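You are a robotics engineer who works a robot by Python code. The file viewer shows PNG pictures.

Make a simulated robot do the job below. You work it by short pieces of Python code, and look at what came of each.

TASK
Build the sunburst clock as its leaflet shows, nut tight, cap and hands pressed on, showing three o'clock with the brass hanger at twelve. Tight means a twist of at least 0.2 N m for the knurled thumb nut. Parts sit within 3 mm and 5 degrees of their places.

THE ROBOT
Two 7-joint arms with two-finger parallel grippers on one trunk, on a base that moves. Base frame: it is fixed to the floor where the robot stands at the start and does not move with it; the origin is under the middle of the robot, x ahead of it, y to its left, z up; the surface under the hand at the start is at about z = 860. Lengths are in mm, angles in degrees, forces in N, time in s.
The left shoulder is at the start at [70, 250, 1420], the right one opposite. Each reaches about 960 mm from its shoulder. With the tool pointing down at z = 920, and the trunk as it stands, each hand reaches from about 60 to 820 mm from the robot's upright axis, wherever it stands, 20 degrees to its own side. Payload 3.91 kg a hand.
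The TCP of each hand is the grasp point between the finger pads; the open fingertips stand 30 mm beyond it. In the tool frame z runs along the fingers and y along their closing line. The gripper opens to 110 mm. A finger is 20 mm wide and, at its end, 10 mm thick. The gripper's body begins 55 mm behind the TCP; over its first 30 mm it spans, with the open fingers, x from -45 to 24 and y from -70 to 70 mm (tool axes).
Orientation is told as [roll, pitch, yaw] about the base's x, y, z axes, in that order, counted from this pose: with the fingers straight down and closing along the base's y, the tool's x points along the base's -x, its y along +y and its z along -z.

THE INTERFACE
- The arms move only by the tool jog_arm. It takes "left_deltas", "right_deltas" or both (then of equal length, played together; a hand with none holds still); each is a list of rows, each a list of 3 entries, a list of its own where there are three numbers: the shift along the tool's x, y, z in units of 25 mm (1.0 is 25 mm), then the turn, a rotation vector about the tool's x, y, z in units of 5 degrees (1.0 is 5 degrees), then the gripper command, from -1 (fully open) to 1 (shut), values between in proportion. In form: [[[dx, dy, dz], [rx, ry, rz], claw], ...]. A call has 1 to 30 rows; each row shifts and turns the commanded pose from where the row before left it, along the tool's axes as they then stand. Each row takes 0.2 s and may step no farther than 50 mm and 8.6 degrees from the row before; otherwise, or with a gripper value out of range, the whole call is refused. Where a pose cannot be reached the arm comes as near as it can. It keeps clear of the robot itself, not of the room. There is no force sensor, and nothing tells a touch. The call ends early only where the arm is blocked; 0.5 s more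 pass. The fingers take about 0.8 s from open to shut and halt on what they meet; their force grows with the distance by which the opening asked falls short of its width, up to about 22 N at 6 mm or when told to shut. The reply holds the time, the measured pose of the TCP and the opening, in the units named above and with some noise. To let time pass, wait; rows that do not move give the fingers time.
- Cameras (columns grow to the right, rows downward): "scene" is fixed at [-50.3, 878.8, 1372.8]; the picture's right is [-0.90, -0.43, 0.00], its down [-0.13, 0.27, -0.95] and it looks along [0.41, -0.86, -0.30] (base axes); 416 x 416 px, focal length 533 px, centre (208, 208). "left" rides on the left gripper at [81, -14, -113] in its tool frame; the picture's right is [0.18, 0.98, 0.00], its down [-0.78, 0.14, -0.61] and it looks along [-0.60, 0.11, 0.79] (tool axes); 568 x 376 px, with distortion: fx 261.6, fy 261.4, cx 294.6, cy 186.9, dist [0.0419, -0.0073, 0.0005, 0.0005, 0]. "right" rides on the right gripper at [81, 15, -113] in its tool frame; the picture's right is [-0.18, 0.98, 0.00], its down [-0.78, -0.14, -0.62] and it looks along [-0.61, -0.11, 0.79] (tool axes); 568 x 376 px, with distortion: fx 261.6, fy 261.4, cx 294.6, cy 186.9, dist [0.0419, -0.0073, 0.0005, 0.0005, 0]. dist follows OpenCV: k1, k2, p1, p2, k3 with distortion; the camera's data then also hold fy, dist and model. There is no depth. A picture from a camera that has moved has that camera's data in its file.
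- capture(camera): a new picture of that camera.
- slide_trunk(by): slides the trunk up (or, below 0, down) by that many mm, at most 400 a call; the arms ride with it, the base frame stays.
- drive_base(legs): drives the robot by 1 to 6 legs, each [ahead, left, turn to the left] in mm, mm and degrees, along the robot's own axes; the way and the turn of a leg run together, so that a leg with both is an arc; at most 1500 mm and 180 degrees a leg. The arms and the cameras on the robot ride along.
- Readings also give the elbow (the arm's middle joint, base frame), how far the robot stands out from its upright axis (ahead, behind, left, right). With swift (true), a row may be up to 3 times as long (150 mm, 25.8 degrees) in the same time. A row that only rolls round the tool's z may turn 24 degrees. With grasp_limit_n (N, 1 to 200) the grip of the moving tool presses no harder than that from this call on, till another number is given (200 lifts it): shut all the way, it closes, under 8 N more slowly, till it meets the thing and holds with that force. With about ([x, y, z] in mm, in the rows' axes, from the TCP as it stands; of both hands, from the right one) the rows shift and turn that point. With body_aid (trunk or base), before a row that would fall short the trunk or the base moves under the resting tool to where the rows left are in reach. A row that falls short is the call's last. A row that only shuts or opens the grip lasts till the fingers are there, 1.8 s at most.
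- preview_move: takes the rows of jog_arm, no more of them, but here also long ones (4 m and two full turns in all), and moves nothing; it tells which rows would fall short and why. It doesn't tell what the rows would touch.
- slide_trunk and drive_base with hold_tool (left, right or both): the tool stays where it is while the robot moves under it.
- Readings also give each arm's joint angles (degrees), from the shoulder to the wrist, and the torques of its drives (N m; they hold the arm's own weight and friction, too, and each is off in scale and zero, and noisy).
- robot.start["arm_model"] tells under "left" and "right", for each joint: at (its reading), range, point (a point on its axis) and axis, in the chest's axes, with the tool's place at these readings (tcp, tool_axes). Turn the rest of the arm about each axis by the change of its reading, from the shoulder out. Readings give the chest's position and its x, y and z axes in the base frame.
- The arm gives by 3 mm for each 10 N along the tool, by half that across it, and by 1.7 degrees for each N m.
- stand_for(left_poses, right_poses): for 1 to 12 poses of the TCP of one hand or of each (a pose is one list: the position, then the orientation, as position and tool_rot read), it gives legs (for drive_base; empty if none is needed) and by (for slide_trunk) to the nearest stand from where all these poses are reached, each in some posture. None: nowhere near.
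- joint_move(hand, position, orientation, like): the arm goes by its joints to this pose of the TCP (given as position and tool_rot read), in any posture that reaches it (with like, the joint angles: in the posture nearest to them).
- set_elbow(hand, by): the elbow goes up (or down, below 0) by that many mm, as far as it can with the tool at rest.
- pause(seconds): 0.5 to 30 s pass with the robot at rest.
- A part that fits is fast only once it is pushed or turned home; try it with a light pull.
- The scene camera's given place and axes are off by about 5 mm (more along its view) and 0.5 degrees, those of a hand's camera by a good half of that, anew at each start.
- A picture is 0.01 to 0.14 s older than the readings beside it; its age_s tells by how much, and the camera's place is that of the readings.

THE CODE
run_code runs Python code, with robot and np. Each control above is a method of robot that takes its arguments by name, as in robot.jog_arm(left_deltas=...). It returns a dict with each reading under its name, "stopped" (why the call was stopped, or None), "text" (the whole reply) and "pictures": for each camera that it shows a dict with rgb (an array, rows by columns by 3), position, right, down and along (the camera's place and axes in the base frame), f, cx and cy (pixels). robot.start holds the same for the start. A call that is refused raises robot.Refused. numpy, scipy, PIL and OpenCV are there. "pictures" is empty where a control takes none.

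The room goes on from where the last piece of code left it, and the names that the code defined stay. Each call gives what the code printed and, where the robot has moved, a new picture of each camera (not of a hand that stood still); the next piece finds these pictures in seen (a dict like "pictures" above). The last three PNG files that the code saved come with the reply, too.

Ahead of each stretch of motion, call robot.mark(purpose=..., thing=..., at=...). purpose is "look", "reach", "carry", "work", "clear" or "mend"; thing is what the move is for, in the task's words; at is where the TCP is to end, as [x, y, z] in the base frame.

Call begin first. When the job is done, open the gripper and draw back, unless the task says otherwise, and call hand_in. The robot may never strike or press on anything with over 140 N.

Request:
begin()

```text
The code runs in /workdir/runs/start0.
time: 0.0
left_position: [576.3, 26.6, 1161.6]
left_tool_rot: [0.0, 0.0, 0.0]
left_opening: 110.1
left_joint angles: [79.1, 21.2, -85.6, 94.5, -100.3, 91.1, -107.2]
left_joint torques: [25.76, -0.07, 10.7, 1.81, 0.3, 0.25, -0.13]
left_elbow: [442.7, 375.0, 1350.1]
right_position: [486.3, -339.4, 1159.1]
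right_tool_rot: [0.1, 0.1, 0.1]
right_opening: 109.9
right_joint angles: [-47.0, 132.7, 21.0, 119.2, 102.1, -48.2, 50.0]
right_joint torques: [18.07, 8.83, 4.63, -1.42, 0.01, -0.14, 0.05]
right_elbow: [289.7, -540.8, 1597.2]
trunk travel left (down, up): [-855.0, 85.0]
robot x, y, heading: [-1.1, 2.6, 0.1]
stands out: [626.0, 290.0, 443.0, 628.0]
chest position: [6.2, -0.7, 1420.7]
chest axes: [[1.0, 0.0, -0.004], [0.0, 1.0, 0.001], [0.004, -0.001, 1.0]]
at 0 s; pictures: scene, right, left
```

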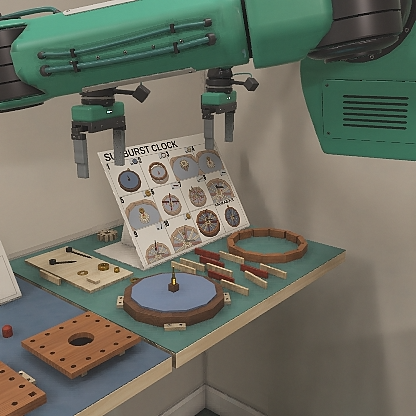

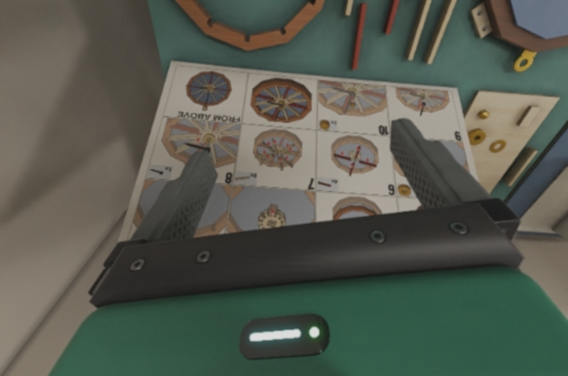

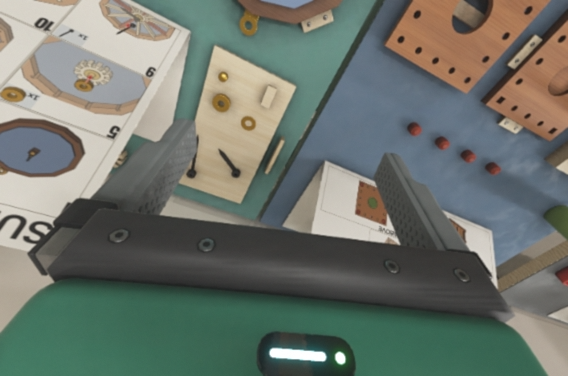

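```python
import numpy as np, cv2, json, os
from PIL import Image
s=robot.start
print(s.keys())
for k,v in s['pictures'].items():
    print(k,{kk:(vv if kk!='rgb' else vv.shape) for kk,vv in v.items()})
print(s['arm_model'])
print(os.getcwd(), os.listdir('.'))
def up(img,box=None,k=3,rot=0,name='a.png'):
    if box: img=img[box[1]:box[3],box[0]:box[2]]
    im=cv2.resize(np.ascontiguousarray(img),None,fx=k,fy=k,interpolation=cv2.INTER_CUBIC)
    if rot: im=np.rot90(im,rot)
    Image.fromarray(np.ascontiguousarray(im)).save(name)
P=s['pictures']
up(P['scene']['rgb'],(80,120,280,290),6,0,'a.png')
up(P['right']['rgb'],(110,40,490,250),4,2,'b.png')
up(P['scene']['rgb'],(0,200,360,400),4,0,'c.png')
```

```text
dict_keys(['stopped', 'text', 'time', 'left_position', 'left_tool_rot', 'left_opening', 'left_joint angles', 'left_joint torques', 'left_elbow', 'right_position', 'right_tool_rot', 'right_opening', 'right_joint angles', 'right_joint torques', 'right_elbow', 'trunk travel left (down, up)', 'robot x, y, heading', 'stands out', 'chest position', 'chest axes', 'pictures', 'arm_model'])
scene {'position': array([ -50.3,  878.8, 1372.8]), 'right': array([-0.9041, -0.4273,  0.    ]), 'down': array([-0.127 ,  0.2687, -0.9548]), 'along': array([ 0.408 , -0.8633, -0.2972]), 'f': 533.1, 'cx': 208.0, 'cy': 208.0, 'age_s': 0.043, 'rgb': (416, 416, 3)}
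right {'position': array([ 403.9, -325.2, 1272.4]), 'right': array([1.794e-01, 9.838e-01, 7.000e-04]), 'down': array([ 0.7763, -0.142 ,  0.6141]), 'along': array([ 0.6043, -0.1096, -0.7893]), 'f': 261.6, 'cx': 294.6, 'cy': 186.9, 'fy': 261.4, 'dist': array([ 0.0419, -0.0073,  0.0005,  0.0005,  0.    ]), 'model': 'radial', 'age_s': 0.039, 'rgb': (376, 568, 3)}
left {'position': array([ 497.2,   12. , 1274. ]), 'right': array([-0.1782,  0.984 ,  0.0015]), 'down': array([0.7761, 0.1397, 0.615 ]), 'along': array([ 0.6049,  0.1107, -0.7886]), 'f': 261.6, 'cx': 294.6, 'cy': 186.9, 'fy': 261.4, 'dist': array([ 0.0419, -0.0073,  0.0005,  0.0005,  0.    ]), 'model': 'radial', 'age_s': 0.024, 'rgb': (376, 568, 3)}
{'left': {'at': [79.12, 21.2, -85.61, 94.47, -100.25, 91.14, -107.22], 'range': [[-66.0, 170.0], [-23.0, 147.0], [-147.0, 147.0], [2.0, 144.0], [-164.0, 164.0], [-115.0, 115.0], [-172.0, 172.0]], 'point': [[64.4, 175.8, 0.4], [64.4, 251.4, 0.3], [174.3, 294.8, -20.4], [438.2, 377.4, -68.5], [492.1, 270.1, -69.3], [566.6, 29.8, -63.5], [567.0, 29.8, -118.5]], 'axis': [[0.0, -1.0, 0.001], [0.1848, 0.001, 0.9828], [-0.9163, -0.3614, 0.1727], [-0.1571, -0.0723, -0.9849], [-0.2959, 0.9549, -0.0229], [0.9551, 0.2961, 0.0066], [-0.0072, 0.0009, 1.0]], 'slides': [False, False, False, False, False, False, False], 'tcp': [567.9, 29.7, -253.5], 'tool_axes': [[-1.0, 0.0, -0.0072], [0.0, 1.0, -0.0009], [0.0072, -0.0009, -1.0]]}, 'right': {'at': [-47.05, 132.75, 21.0, 119.16, 102.08, -48.18, 49.97], 'range': [[-66.0, 170.0], [-23.0, 147.0], [-147.0, 147.0], [2.0, 144.0], [-164.0, 164.0], [-115.0, 115.0], [-172.0, 172.0]], 'point': [[64.4, -173.0, 0.8], [64.4, -248.6, 0.8], [123.7, -336.6, 56.7], [279.0, -537.3, 176.9], [353.0, -480.3, 101.5], [474.9, -337.0, -65.5], [475.3, -337.0, -120.5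]], 'axis': [[0.0, -1.0, 0.001], [-0.6843, 0.0007, 0.7292], [0.495, -0.7339, 0.4652], [0.2546, 0.6344, 0.7298], [0.4844, 0.5696, -0.6641], [0.7652, -0.6438, 0.0059], [0.0069, -0.001, -1.0]], 'slides': [False, False, False, False, False, False, False], 'tcp': [476.2, -337.2, -255.5], 'tool_axes': [[-1.0, 0.0007, -0.0069], [0.0007, 1.0, -0.001], [0.0069, -0.001, -1.0]]}}
/workdir/runs/start0 ['now.json', '.link', '.new', '.mark', '.shown', 'printed.txt', 'pics']
at 0 s; pictures: a.png, b.png, c.png
```

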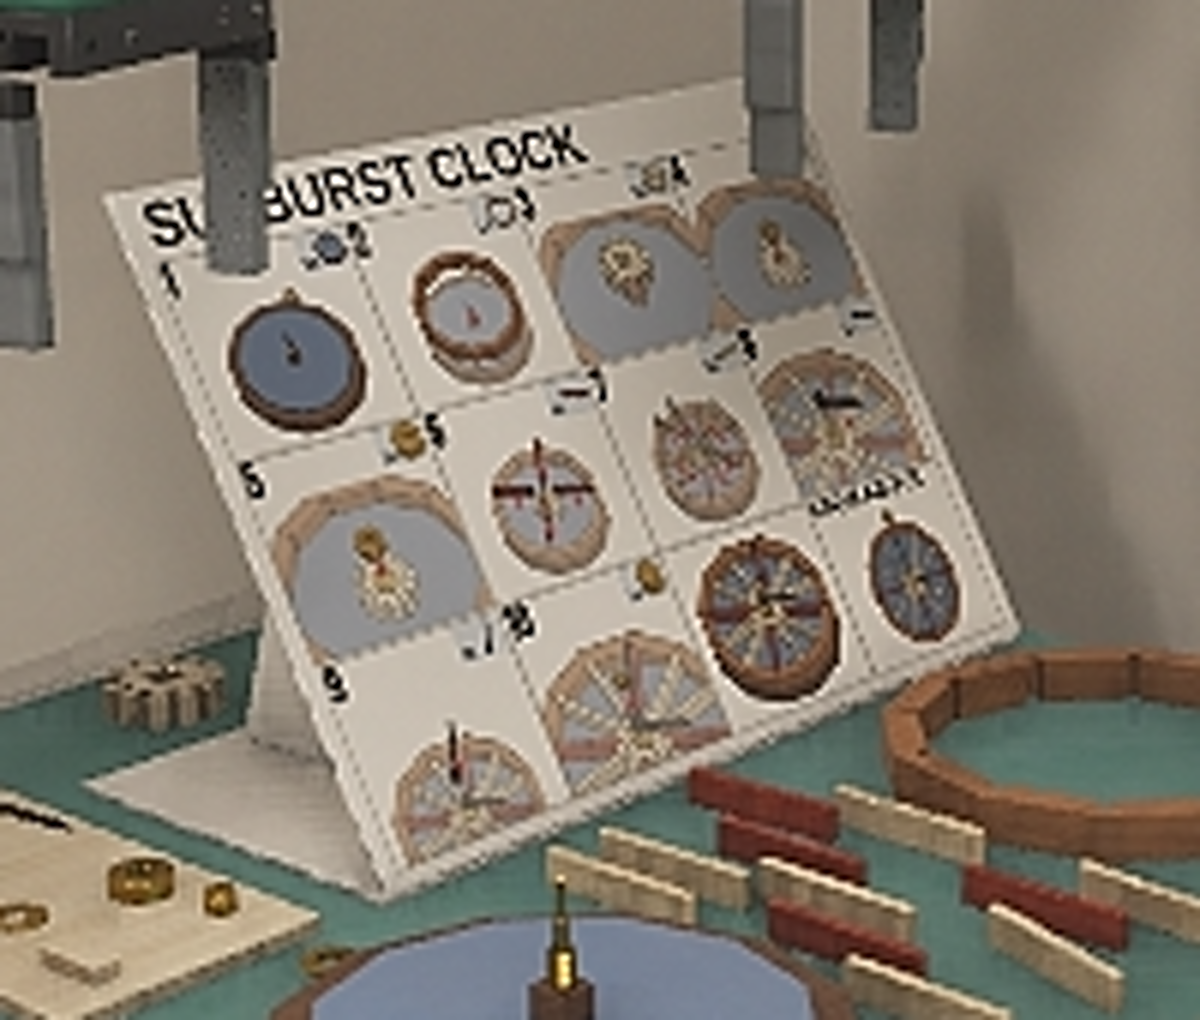

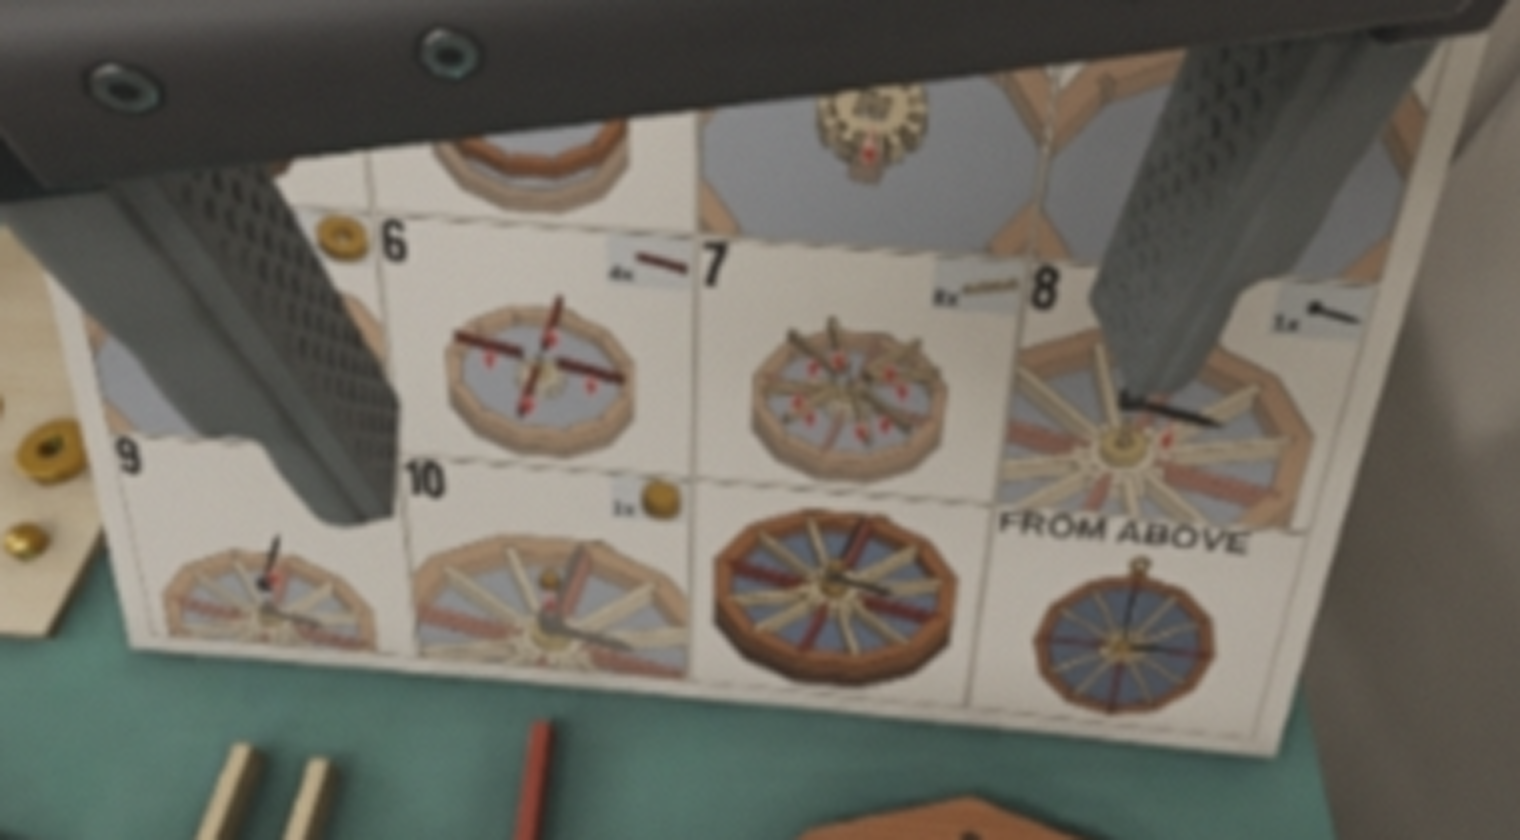

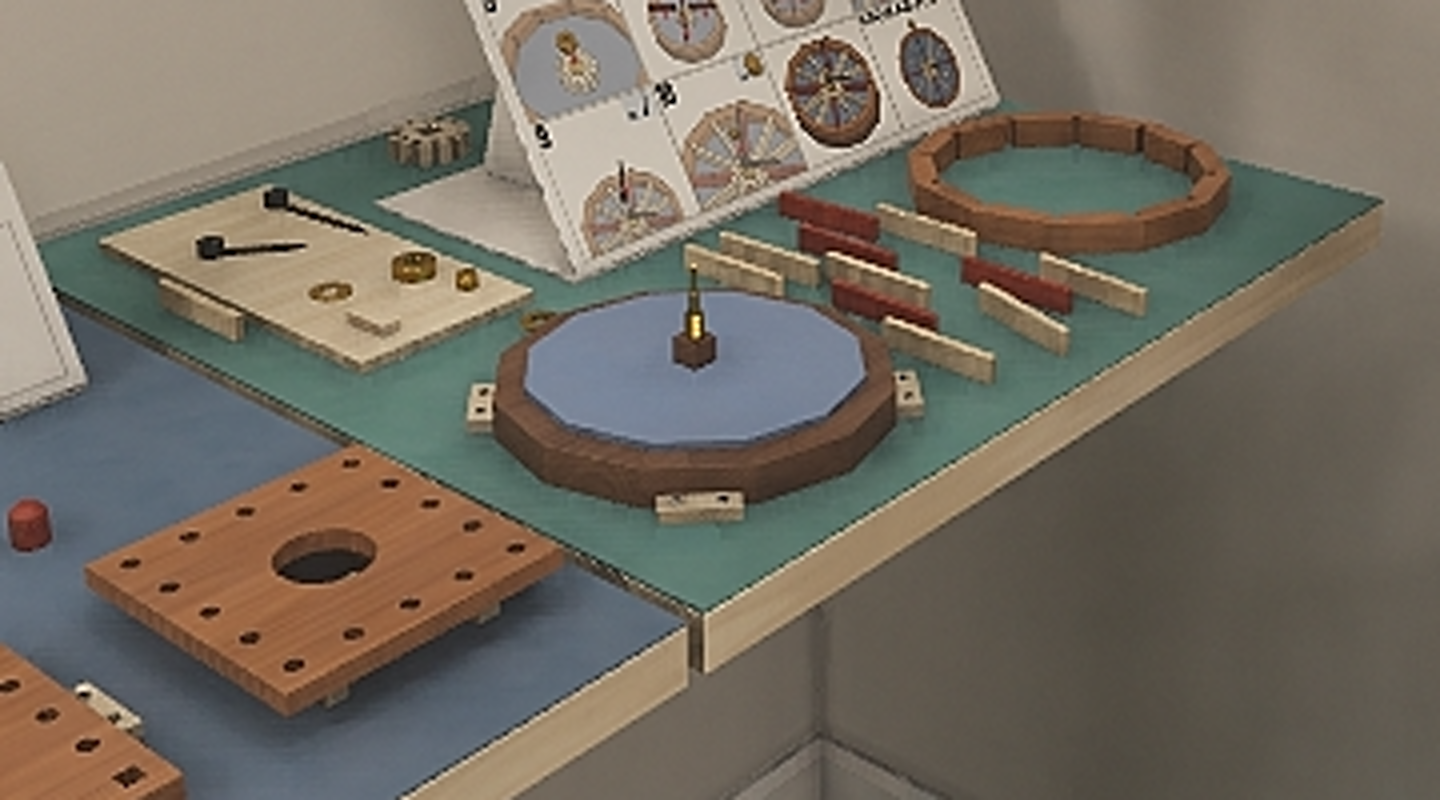

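```python
from scipy.spatial.transform import Rotation as Rot
def Kmat(p): return np.array([[p['f'],0,p['cx']],[0,p.get('fy',p['f']),p['cy']],[0,0,1.]])
def Rcam(p):
    R=np.array([p['right'],p['down'],p['along']],float)
    u,_,vt=np.linalg.svd(R); return u@vt
def dist(p): return np.array(p.get('dist',np.zeros(5)),float)
def ray(p,u,v):
    x=cv2.undistortPoints(np.array([[[u,v]]],float),Kmat(p),dist(p))[0,0]
    d=Rcam(p).T@np.array([x[0],x[1],1.]); return d/np.linalg.norm(d)
def onz(p,u,v,z):
    d=ray(p,u,v); o=np.array(p['position'],float); return o+d*(z-o[2])/d[2]
def proj(p,X):
    X=np.atleast_2d(np.array(X,float)); c=(X-np.array(p['position']))@Rcam(p).T
    x=c[:,0]/c[:,2]; y=c[:,1]/c[:,2]; k=dist(p); r2=x*x+y*y
    g=1+k[0]*r2+k[1]*r2*r2
    xd=x*g+2*k[2]*x*y+k[3]*(r2+2*x*x); yd=y*g+k[2]*(r2+2*y*y)+2*k[3]*x*y
    K=Kmat(p); out=np.stack([K[0,0]*xd+K[0,2],K[1,1]*yd+K[1,2]],1)
    out[(c[:,2]<=0)|(r2>3.5)]=-1e4
    return out
def tri(obs):
    A=np.zeros((3,3));b=np.zeros(3)
    for p,u,v in obs:
        d=ray(p,u,v);M=np.eye(3)-np.outer(d,d);A+=M;b+=M@np.array(p['position'])
    X=np.linalg.solve(A,b)
    return X,[np.round(proj(p,X)[0]-[u,v],2) for p,u,v in obs]
def cap(cam,n=6):
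    ps=[robot.capture(camera=cam)['pictures'][cam] for i in range(n)]
    p=dict(ps[-1]); p['rgb']=np.clip(np.mean([q['rgb'].astype(float) for q in ps],0)+.5,0,255).astype(np.uint8)
    for k in ('position','right','down','along'): p[k]=np.mean([q[k] for q in ps],0)
    return p
def ortho(p,x0,x1,y0,y1,z,k=3,name=None,grid=50):
    # picture up = +x, picture left = +y
    xs=x1-(np.arange(int((x1-x0)*k))+.5)/k; ys=y1-(np.arange(int((y1-y0)*k))+.5)/k
    X,Y=np.meshgrid(xs,ys,indexing='ij')
    uv=proj(p,np.stack([X.ravel(),Y.ravel(),np.full(X.size,z)],1)).reshape(X.shape+(2,)).astype(np.float32)
    im=cv2.remap(np.ascontiguousarray(p['rgb']),uv[...,0],uv[...,1],cv2.INTER_CUBIC)
    if grid:
        for x in np.arange(np.ceil(x0/grid)*grid,x1,grid):
            r=int((x1-x)*k); 
            for y in np.arange(np.ceil(y0/grid)*grid,y1,grid):
                c=int((y1-y)*k); cv2.drawMarker(im,(c,r),(255,255,0),cv2.MARKER_CROSS,7,1)
            cv2.putText(im,str(int(x)),(2,r+4),0,.4,(255,255,0),1)
        for y in np.arange(np.ceil(y0/grid)*grid,y1,grid):
            c=int((y1-y)*k); cv2.putText(im,str(int(y)),(c-12,12),0,.4,(255,255,0),1)
    if name: Image.fromarray(im).save(name)
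    return im
import time
t=time.time()
S0=cap('scene',8);L0=cap('left',8);R0=cap('right',8)
print(time.time()-t, robot.capture(camera='scene')['time'])
ortho(S0,250,850,-550,250,860,1.6,'a.png');ortho(L0,250,850,-550,250,860,1.6,'b.png');ortho(R0,250,850,-550,250,860,1.6,'c.png');
```

```text
Traceback (most recent call last):
  File "code2", line 51, in <module>
    print(time.time()-t, robot.capture(camera='scene')['time'])
                         ~~~~~~~~~~~~~~~~~~~~~~~~~~~~~^^^^^^^^
KeyError: 'time'
at 0 s; pictures: none, as the robot has not moved
```

```python
print(time.time()-t, {k:v for k,v in robot.capture(camera='scene').items() if k!='pictures'})
ortho(S0,250,850,-550,250,860,1.6,'a.png');ortho(L0,250,850,-550,250,860,1.6,'b.png');ortho(R0,250,850,-550,250,860,1.6,'c.png');
```

```text
26.105566024780273 {'stopped': None, 'text': 'taken', 'taken': ''}
at 0 s; pictures: a.png, b.png, c.png
```

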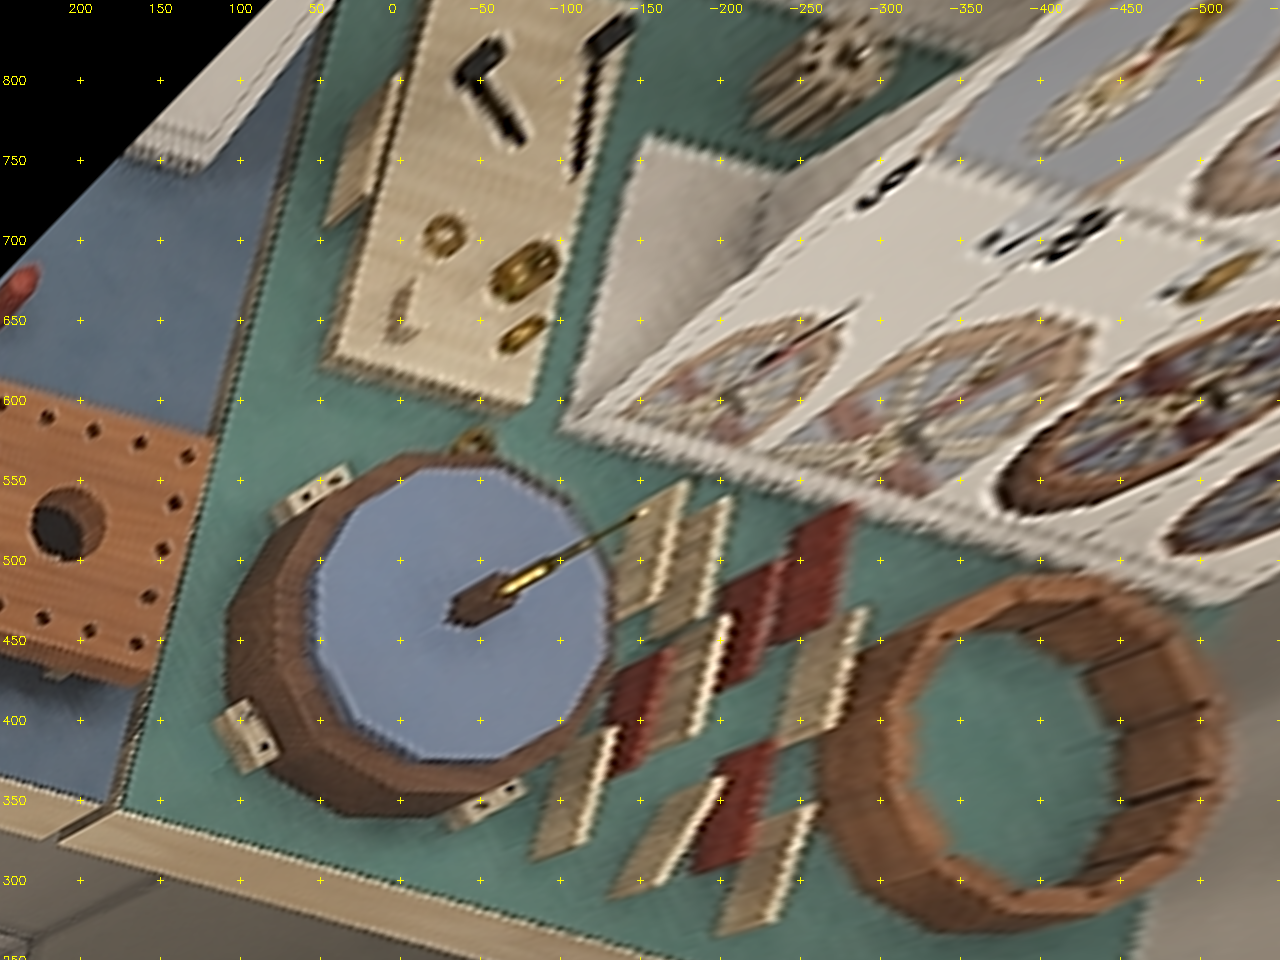

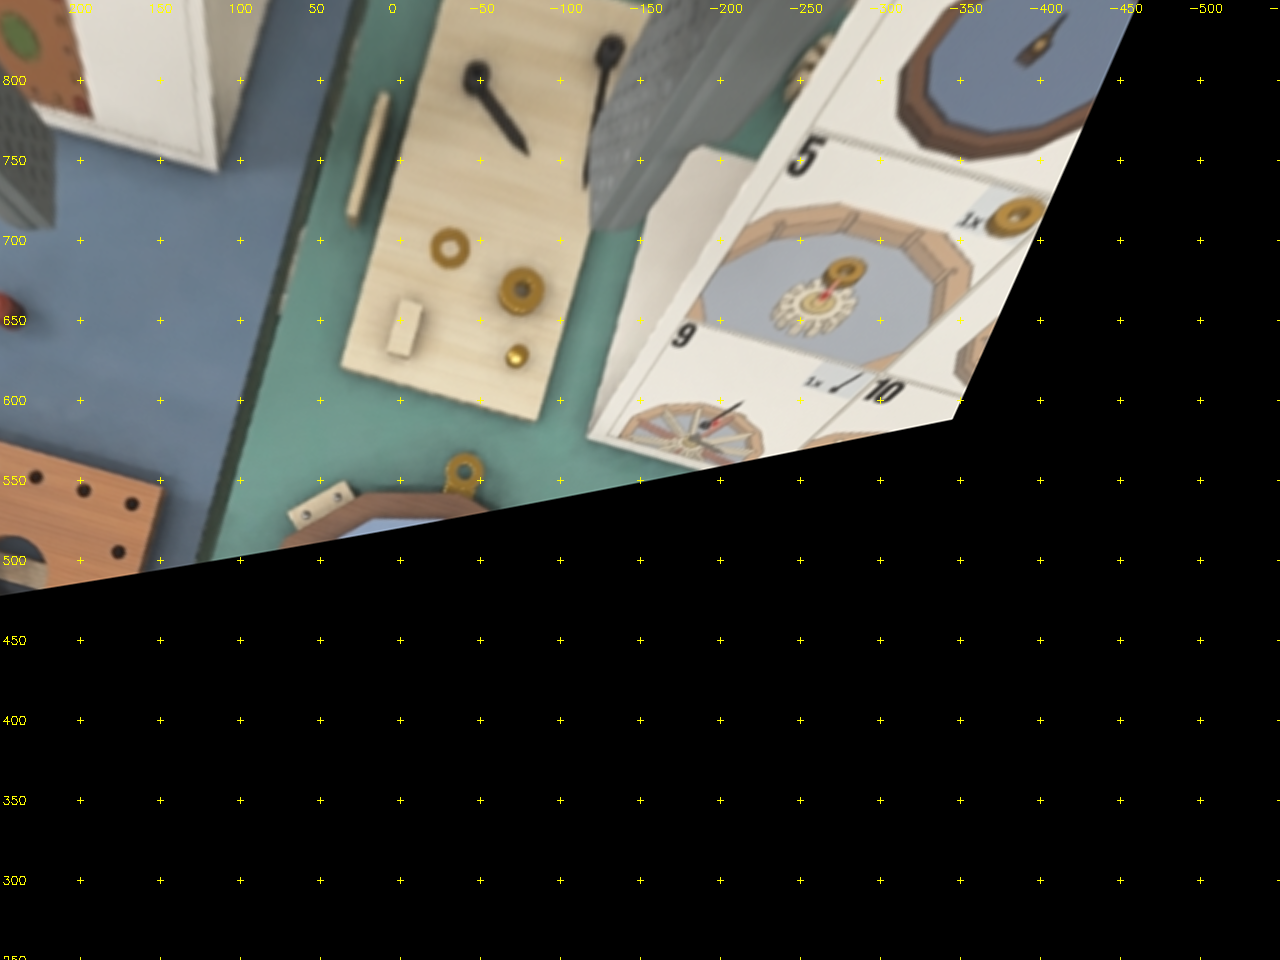

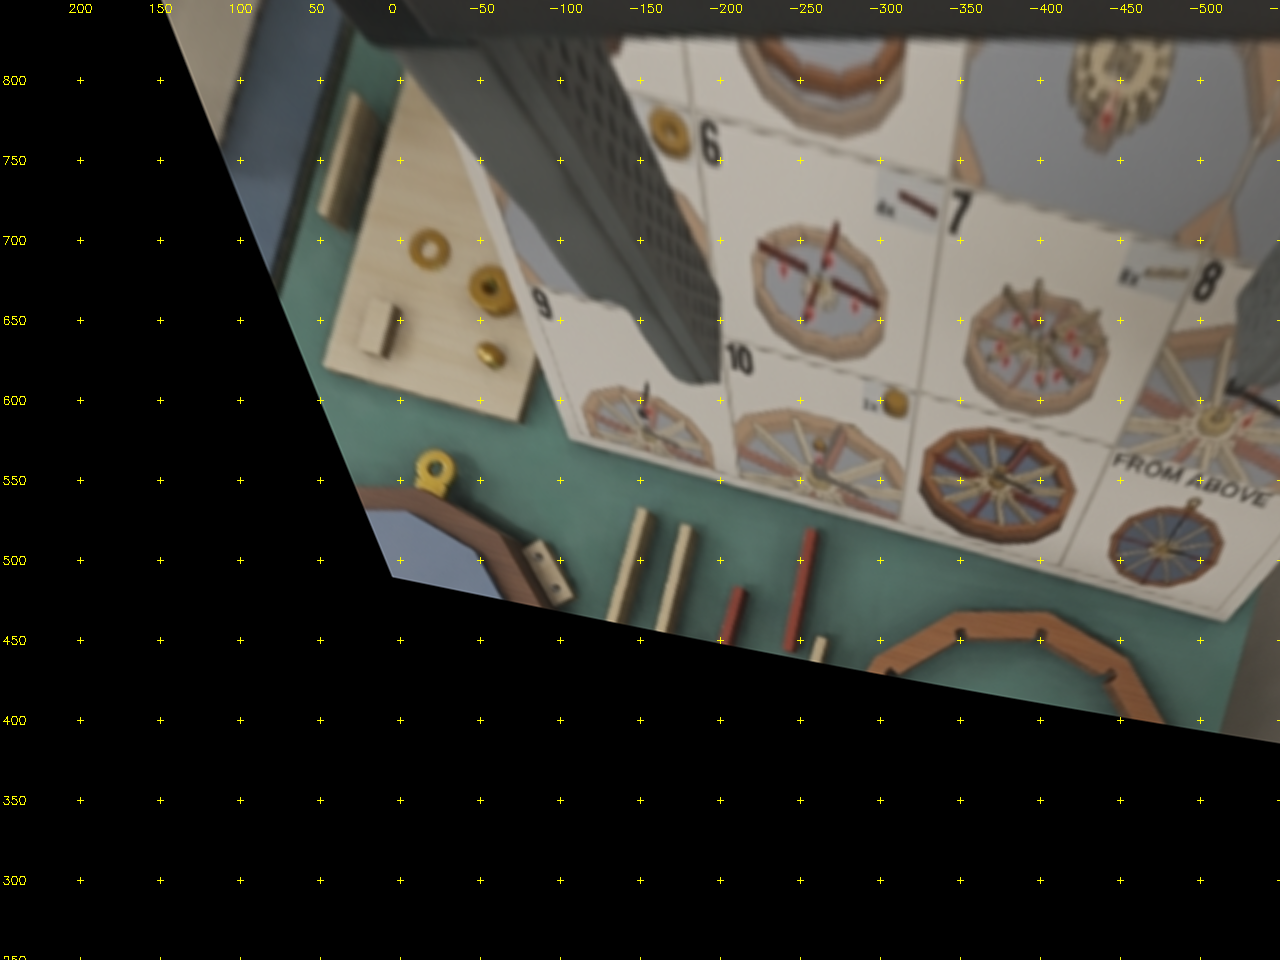

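```python
def zoom(p,box,k=6,name='a.png',pts=None,step=10,rot=False,gain=1.0):
    img=p['rgb'] if isinstance(p,dict) else p
    x0,y0,x1,y1=[int(b) for b in box]
    x0=max(0,x0);y0=max(0,y0);x1=min(img.shape[1],x1);y1=min(img.shape[0],y1)
    im=cv2.resize(np.ascontiguousarray(img[y0:y1,x0:x1]),None,fx=k,fy=k,interpolation=cv2.INTER_CUBIC)
    if gain!=1: im=np.clip(im*gain,0,255).astype(np.uint8)
    f=lambda u,v:(int(round((u-x0+.5)*k-.5)),int(round((v-y0+.5)*k-.5)))
    if step:
        for u in range(-(-x0//step)*step,x1,step):
            a=f(u,y0)[0]; cv2.line(im,(a,0),(a,6),(255,255,0),1); cv2.putText(im,str(u),(a-10,17),0,.35,(255,255,0),1)
        for v in range(-(-y0//step)*step,y1,step):
            a=f(x0,v)[1]; cv2.line(im,(0,a),(6,a),(255,255,0),1); cv2.putText(im,str(v),(8,a+4),0,.35,(255,255,0),1)
    if pts is not None:
        for u,v in np.atleast_2d(pts): cv2.circle(im,f(u,v),1,(0,255,0),-1)
    if name: Image.fromarray(im).save(name)
    return im
zoom(S0,(80,120,280,290),6,'a.png')
zoom(S0,(100,215,320,335),6,'b.png')
zoom(L0,(0,0,340,260),4,'c.png',step=20)
```

```text
at 0 s; pictures: a.png, b.png, c.png
```

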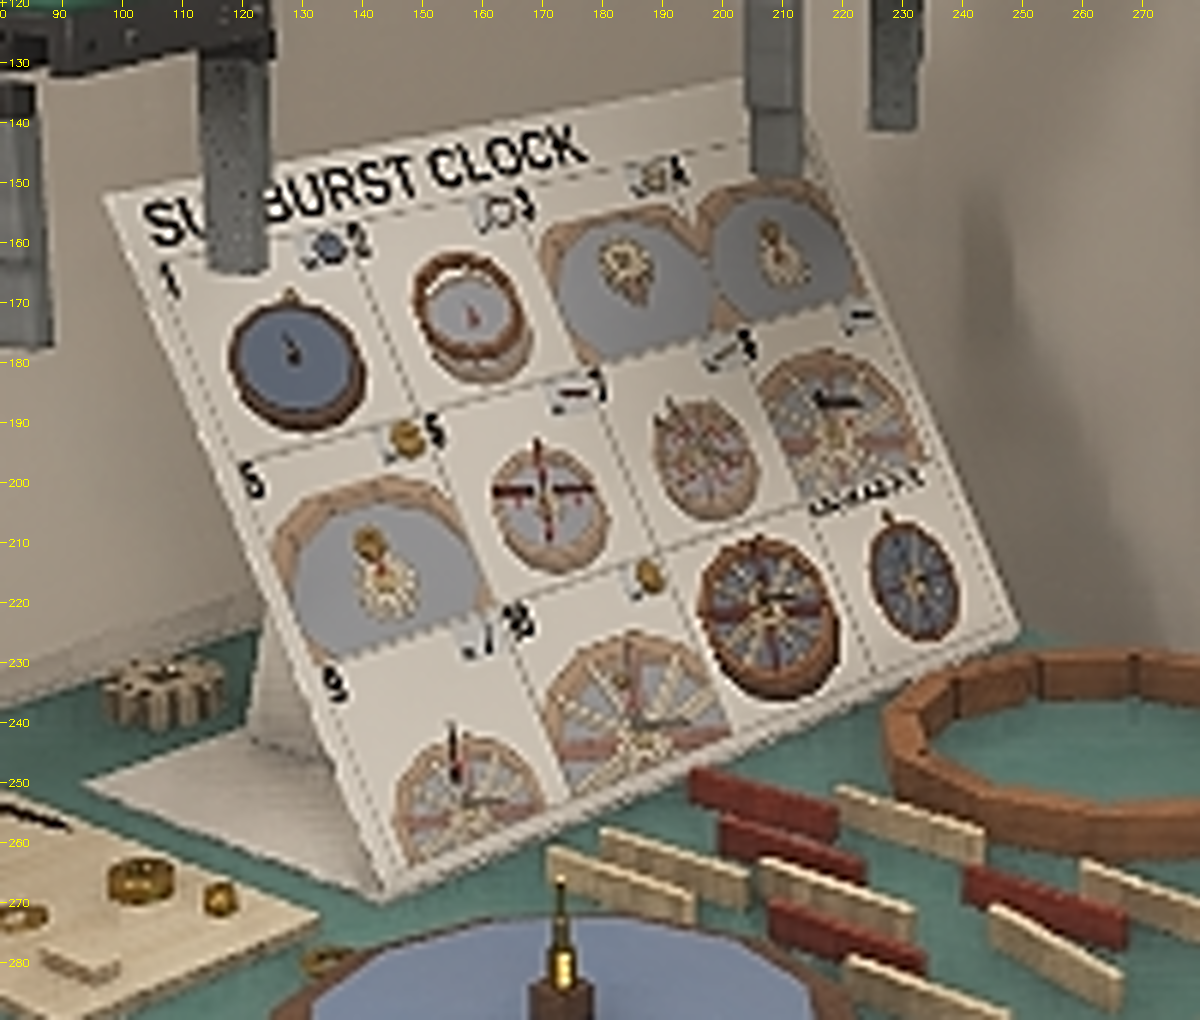

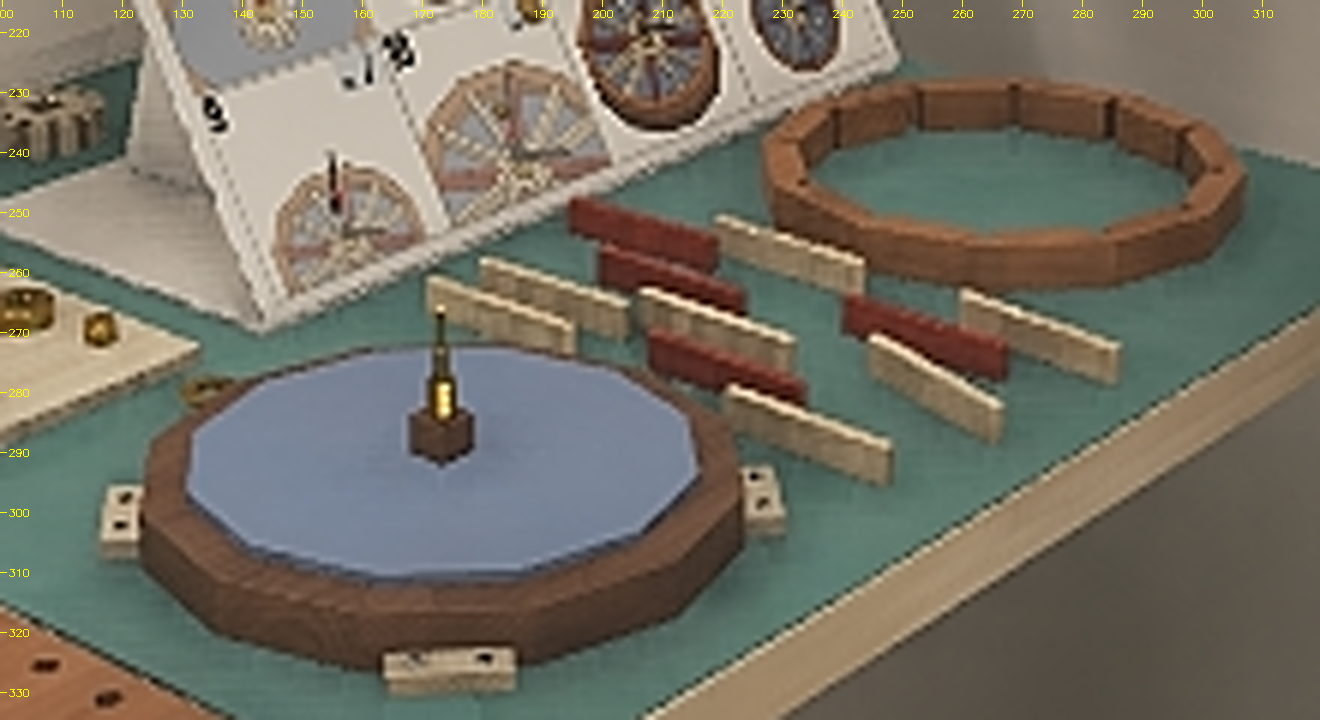

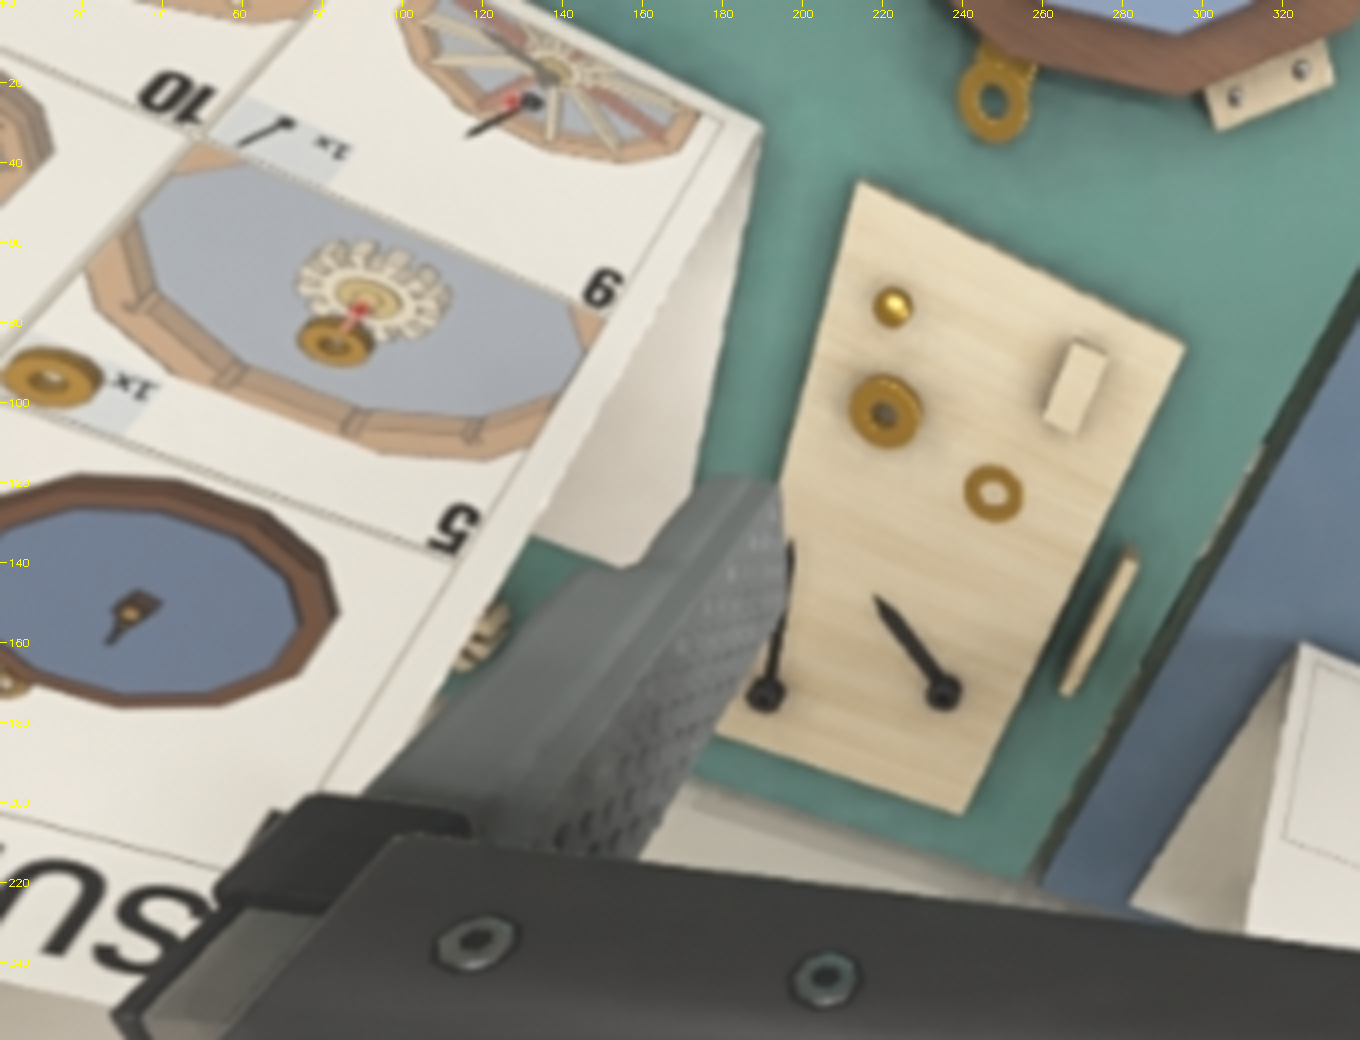

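```python
np.set_printoptions(precision=2,suppress=True,linewidth=150)
zoom(R0,(330,0,568,210),5,'a.png',step=10)
zoom(R0,(110,0,350,240),5,'b.png',step=10)
zoom(S0,(10,220,150,300),9,'c.png',step=10)
for n,o in dict(bl=[(S0,143.5,269),(L0,190,31)],five=[(S0,121.5,199.5),(L0,113,132)],nine=[(S0,135.5,233.5),(L0,150,72)],ten=[(S0,166,223),(L0,44,24),(R0,384,130)],S=[(S0,106,157),(L0,35,231)],hanger=[(S0,135,279.5),(L0,247.7,24.5)],cap=[(S0,116.2,269.5),(L0,222.5,76)]).items():
    print(n,*tri(o))
```

```text
bl [ 582.01 -114.28  857.63] [array([ 2.57, -0.16]), array([2.8 , 4.82])]
five [ 667.   -157.94 1006.56] [array([1.99, 0.29]), array([2.94, 4.04])]
nine [ 620.31 -142.53  931.75] [array([ 2.09, -0.  ]), array([2.83, 4.1 ])]
ten [ 586.63 -234.43  938.52] [array([ 2.44, -1.32]), array([9.75, 3.71]), array([-1.24,  1.93])]
S [ 735.72 -197.63 1096.6 ] [array([1.67, 0.84]), array([2.02, 4.36])]
hanger [557.53 -37.42 867.12] [array([ 2.15, -0.02]), array([1.72, 3.99])]
cap [630.03 -70.26 863.92] [array([2.29, 0.21]), array([1.77, 3.62])]
at 0 s; pictures: a.png, b.png, c.png
```

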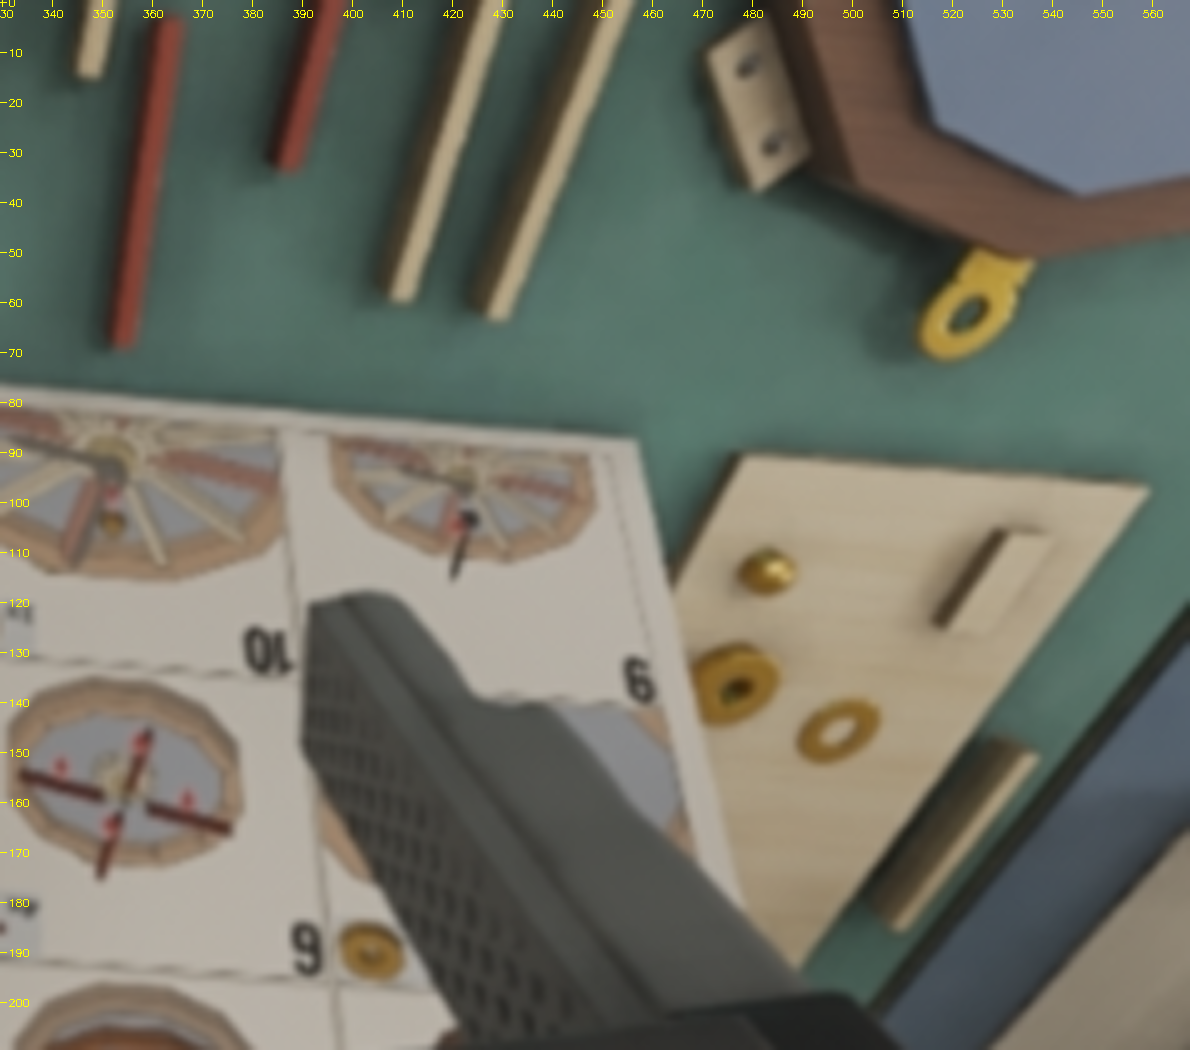

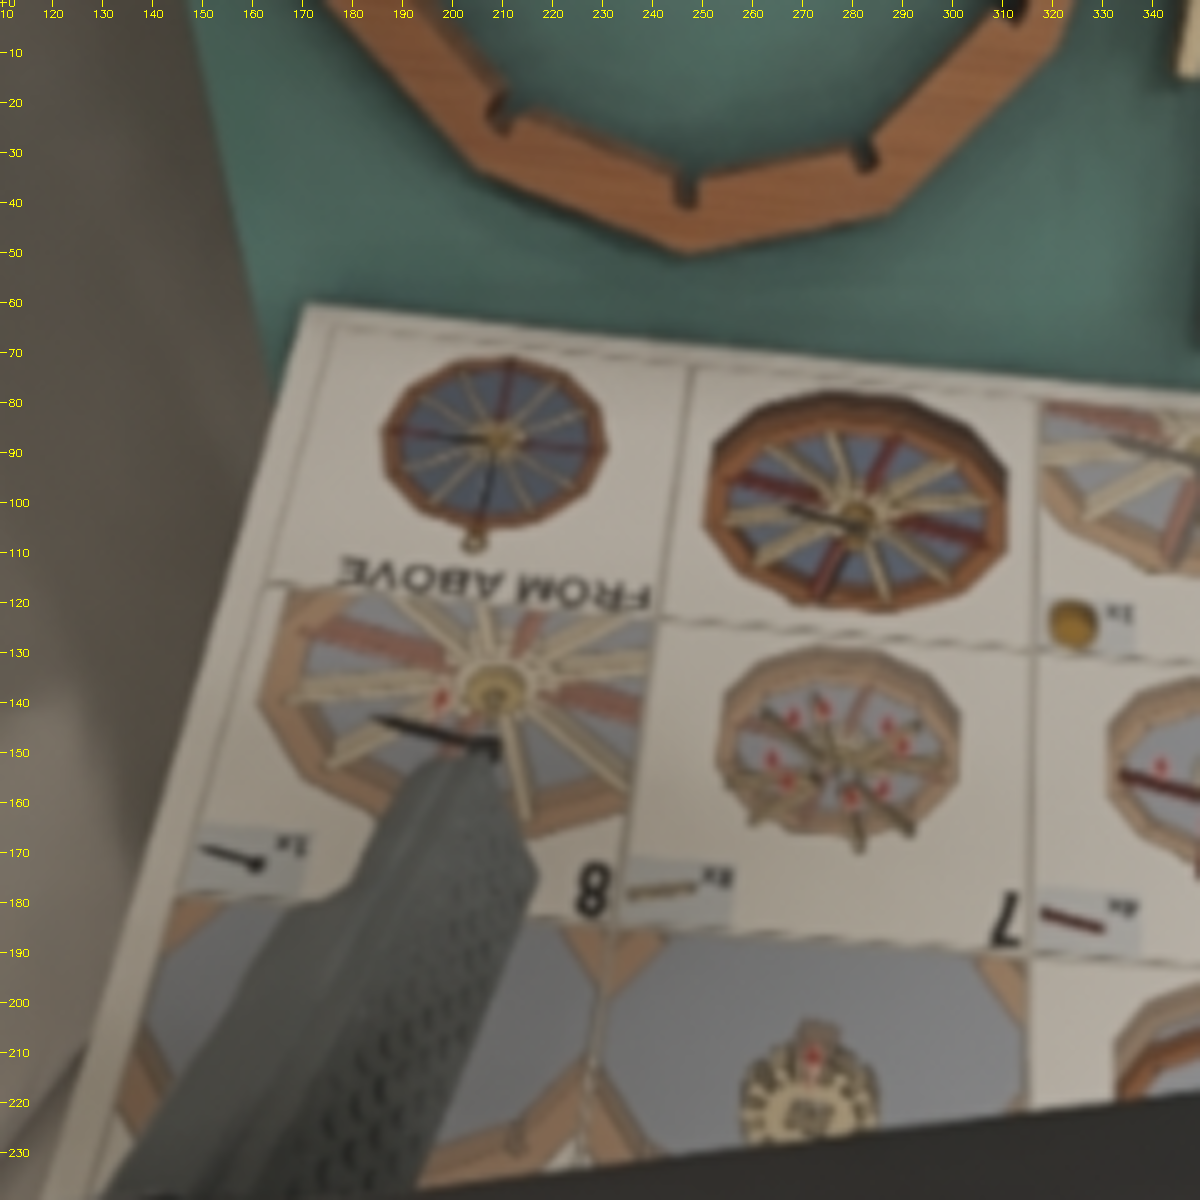

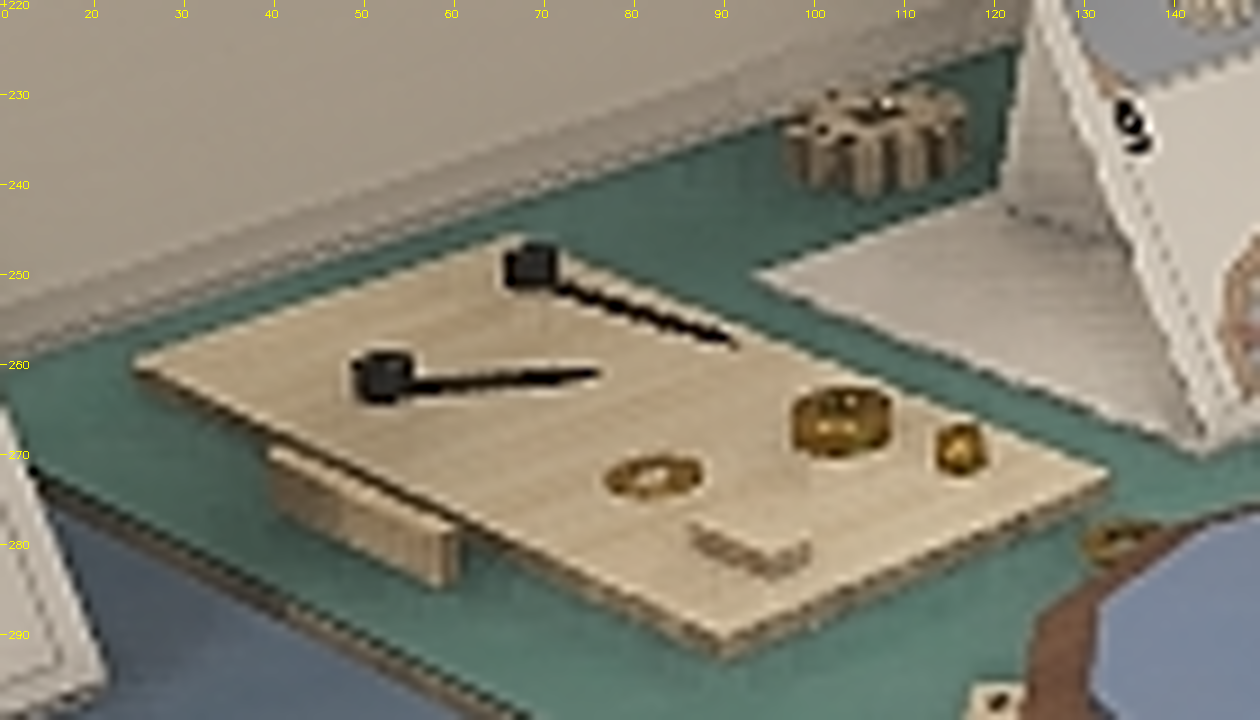

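```python
for i in range(3):
    q=robot.capture(camera='left')['pictures']['left']; print(q['position'],q['along'],q['right'])
TH=np.radians(-15.5); U=np.array([np.cos(TH),np.sin(TH),0]); V=np.array([-np.sin(TH),np.cos(TH),0]); Z=np.array([0,0,1.])
def uv(X): X=np.array(X,float); return np.array([X@U,X@V,X[2]])
def xy(u,v,z): return u*U+v*V+z*Z
for n,(a,b,z) in dict(fl=(176,353,860),fr=(345,250,860),bl=(7,260,860),bk=(122,225,860),corner=(205,385,70),corner0=(205,408,0),wallR=(262,412,70),wallL=(160,411,70),hubtop=(106.5,231.5,878),hubbot=(106,241,860),footL=(93.5,250,860),strut=(121,242.5,860),lbl=(143.5,269,860),lbr=(250,225,860),post=(173,289,880),ring=(267,238,884),stripeA=(10,256,70),stripeB=(120,219,70)).items():
    X=onz(S0,a,b,z); print(n,X,uv(X))
zoom(S0,(0,0,416,416),3,'a.png',step=20)
```

```text
[ 497.2   12.  1274. ] [ 0.6   0.11 -0.79] [-0.18  0.98  0.  ]
[ 497.2   12.  1274. ] [ 0.6   0.11 -0.79] [-0.18  0.98  0.  ]
[ 497.2   12.  1274. ] [ 0.6   0.11 -0.79] [-0.18  0.98  0.  ]
fl [343.55 174.82 860.  ] [284.33 260.27 860.  ]
fr [ 177.78 -431.91  860.  ] [ 286.73 -368.69  860.  ]
bl [917.26  -9.22 860.  ] [886.36 236.24 860.  ]
bk [ 810.18 -351.    860.  ] [ 874.52 -121.72  860.  ]
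corner [ 736.43 -757.92   70.  ] [ 912.2  -533.55   70.  ]
corner0 [ 715.12 -713.18    0.  ] [ 879.7  -496.13    0.  ]
wallR [ 476.29 -701.54   70.  ] [ 646.44 -548.74   70.  ]
wallL [ 819.25 -545.62   70.  ] [ 935.26 -306.84   70.  ]
hubtop [ 787.57 -244.22  878.  ] [824.19 -24.87 878.  ]
hubbot [ 774.54 -222.02  860.  ] [805.7   -6.96 860.  ]
footL [ 765.08 -154.33  860.  ] [778.5   55.74 860.  ]
strut [ 731.52 -229.88  860.  ] [766.35 -26.03 860.  ]
lbl [ 584.12 -106.31  860.  ] [591.28  53.65 860.  ]
lbr [ 470.43 -511.58  860.  ] [ 590.03 -367.25  860.  ]
post [448.94  -6.33 880.  ] [434.3  113.87 880.  ]
ring [ 368.65 -368.42  884.  ] [ 453.7  -256.51  884.  ]
stripeA [ 2439.74 -1434.48    70.  ] [2734.36 -730.31   70.  ]
stripeB [ 2229.76 -2357.37    70.  ] [ 2778.64 -1675.75    70.  ]
at 0 s; pictures: a.png
```

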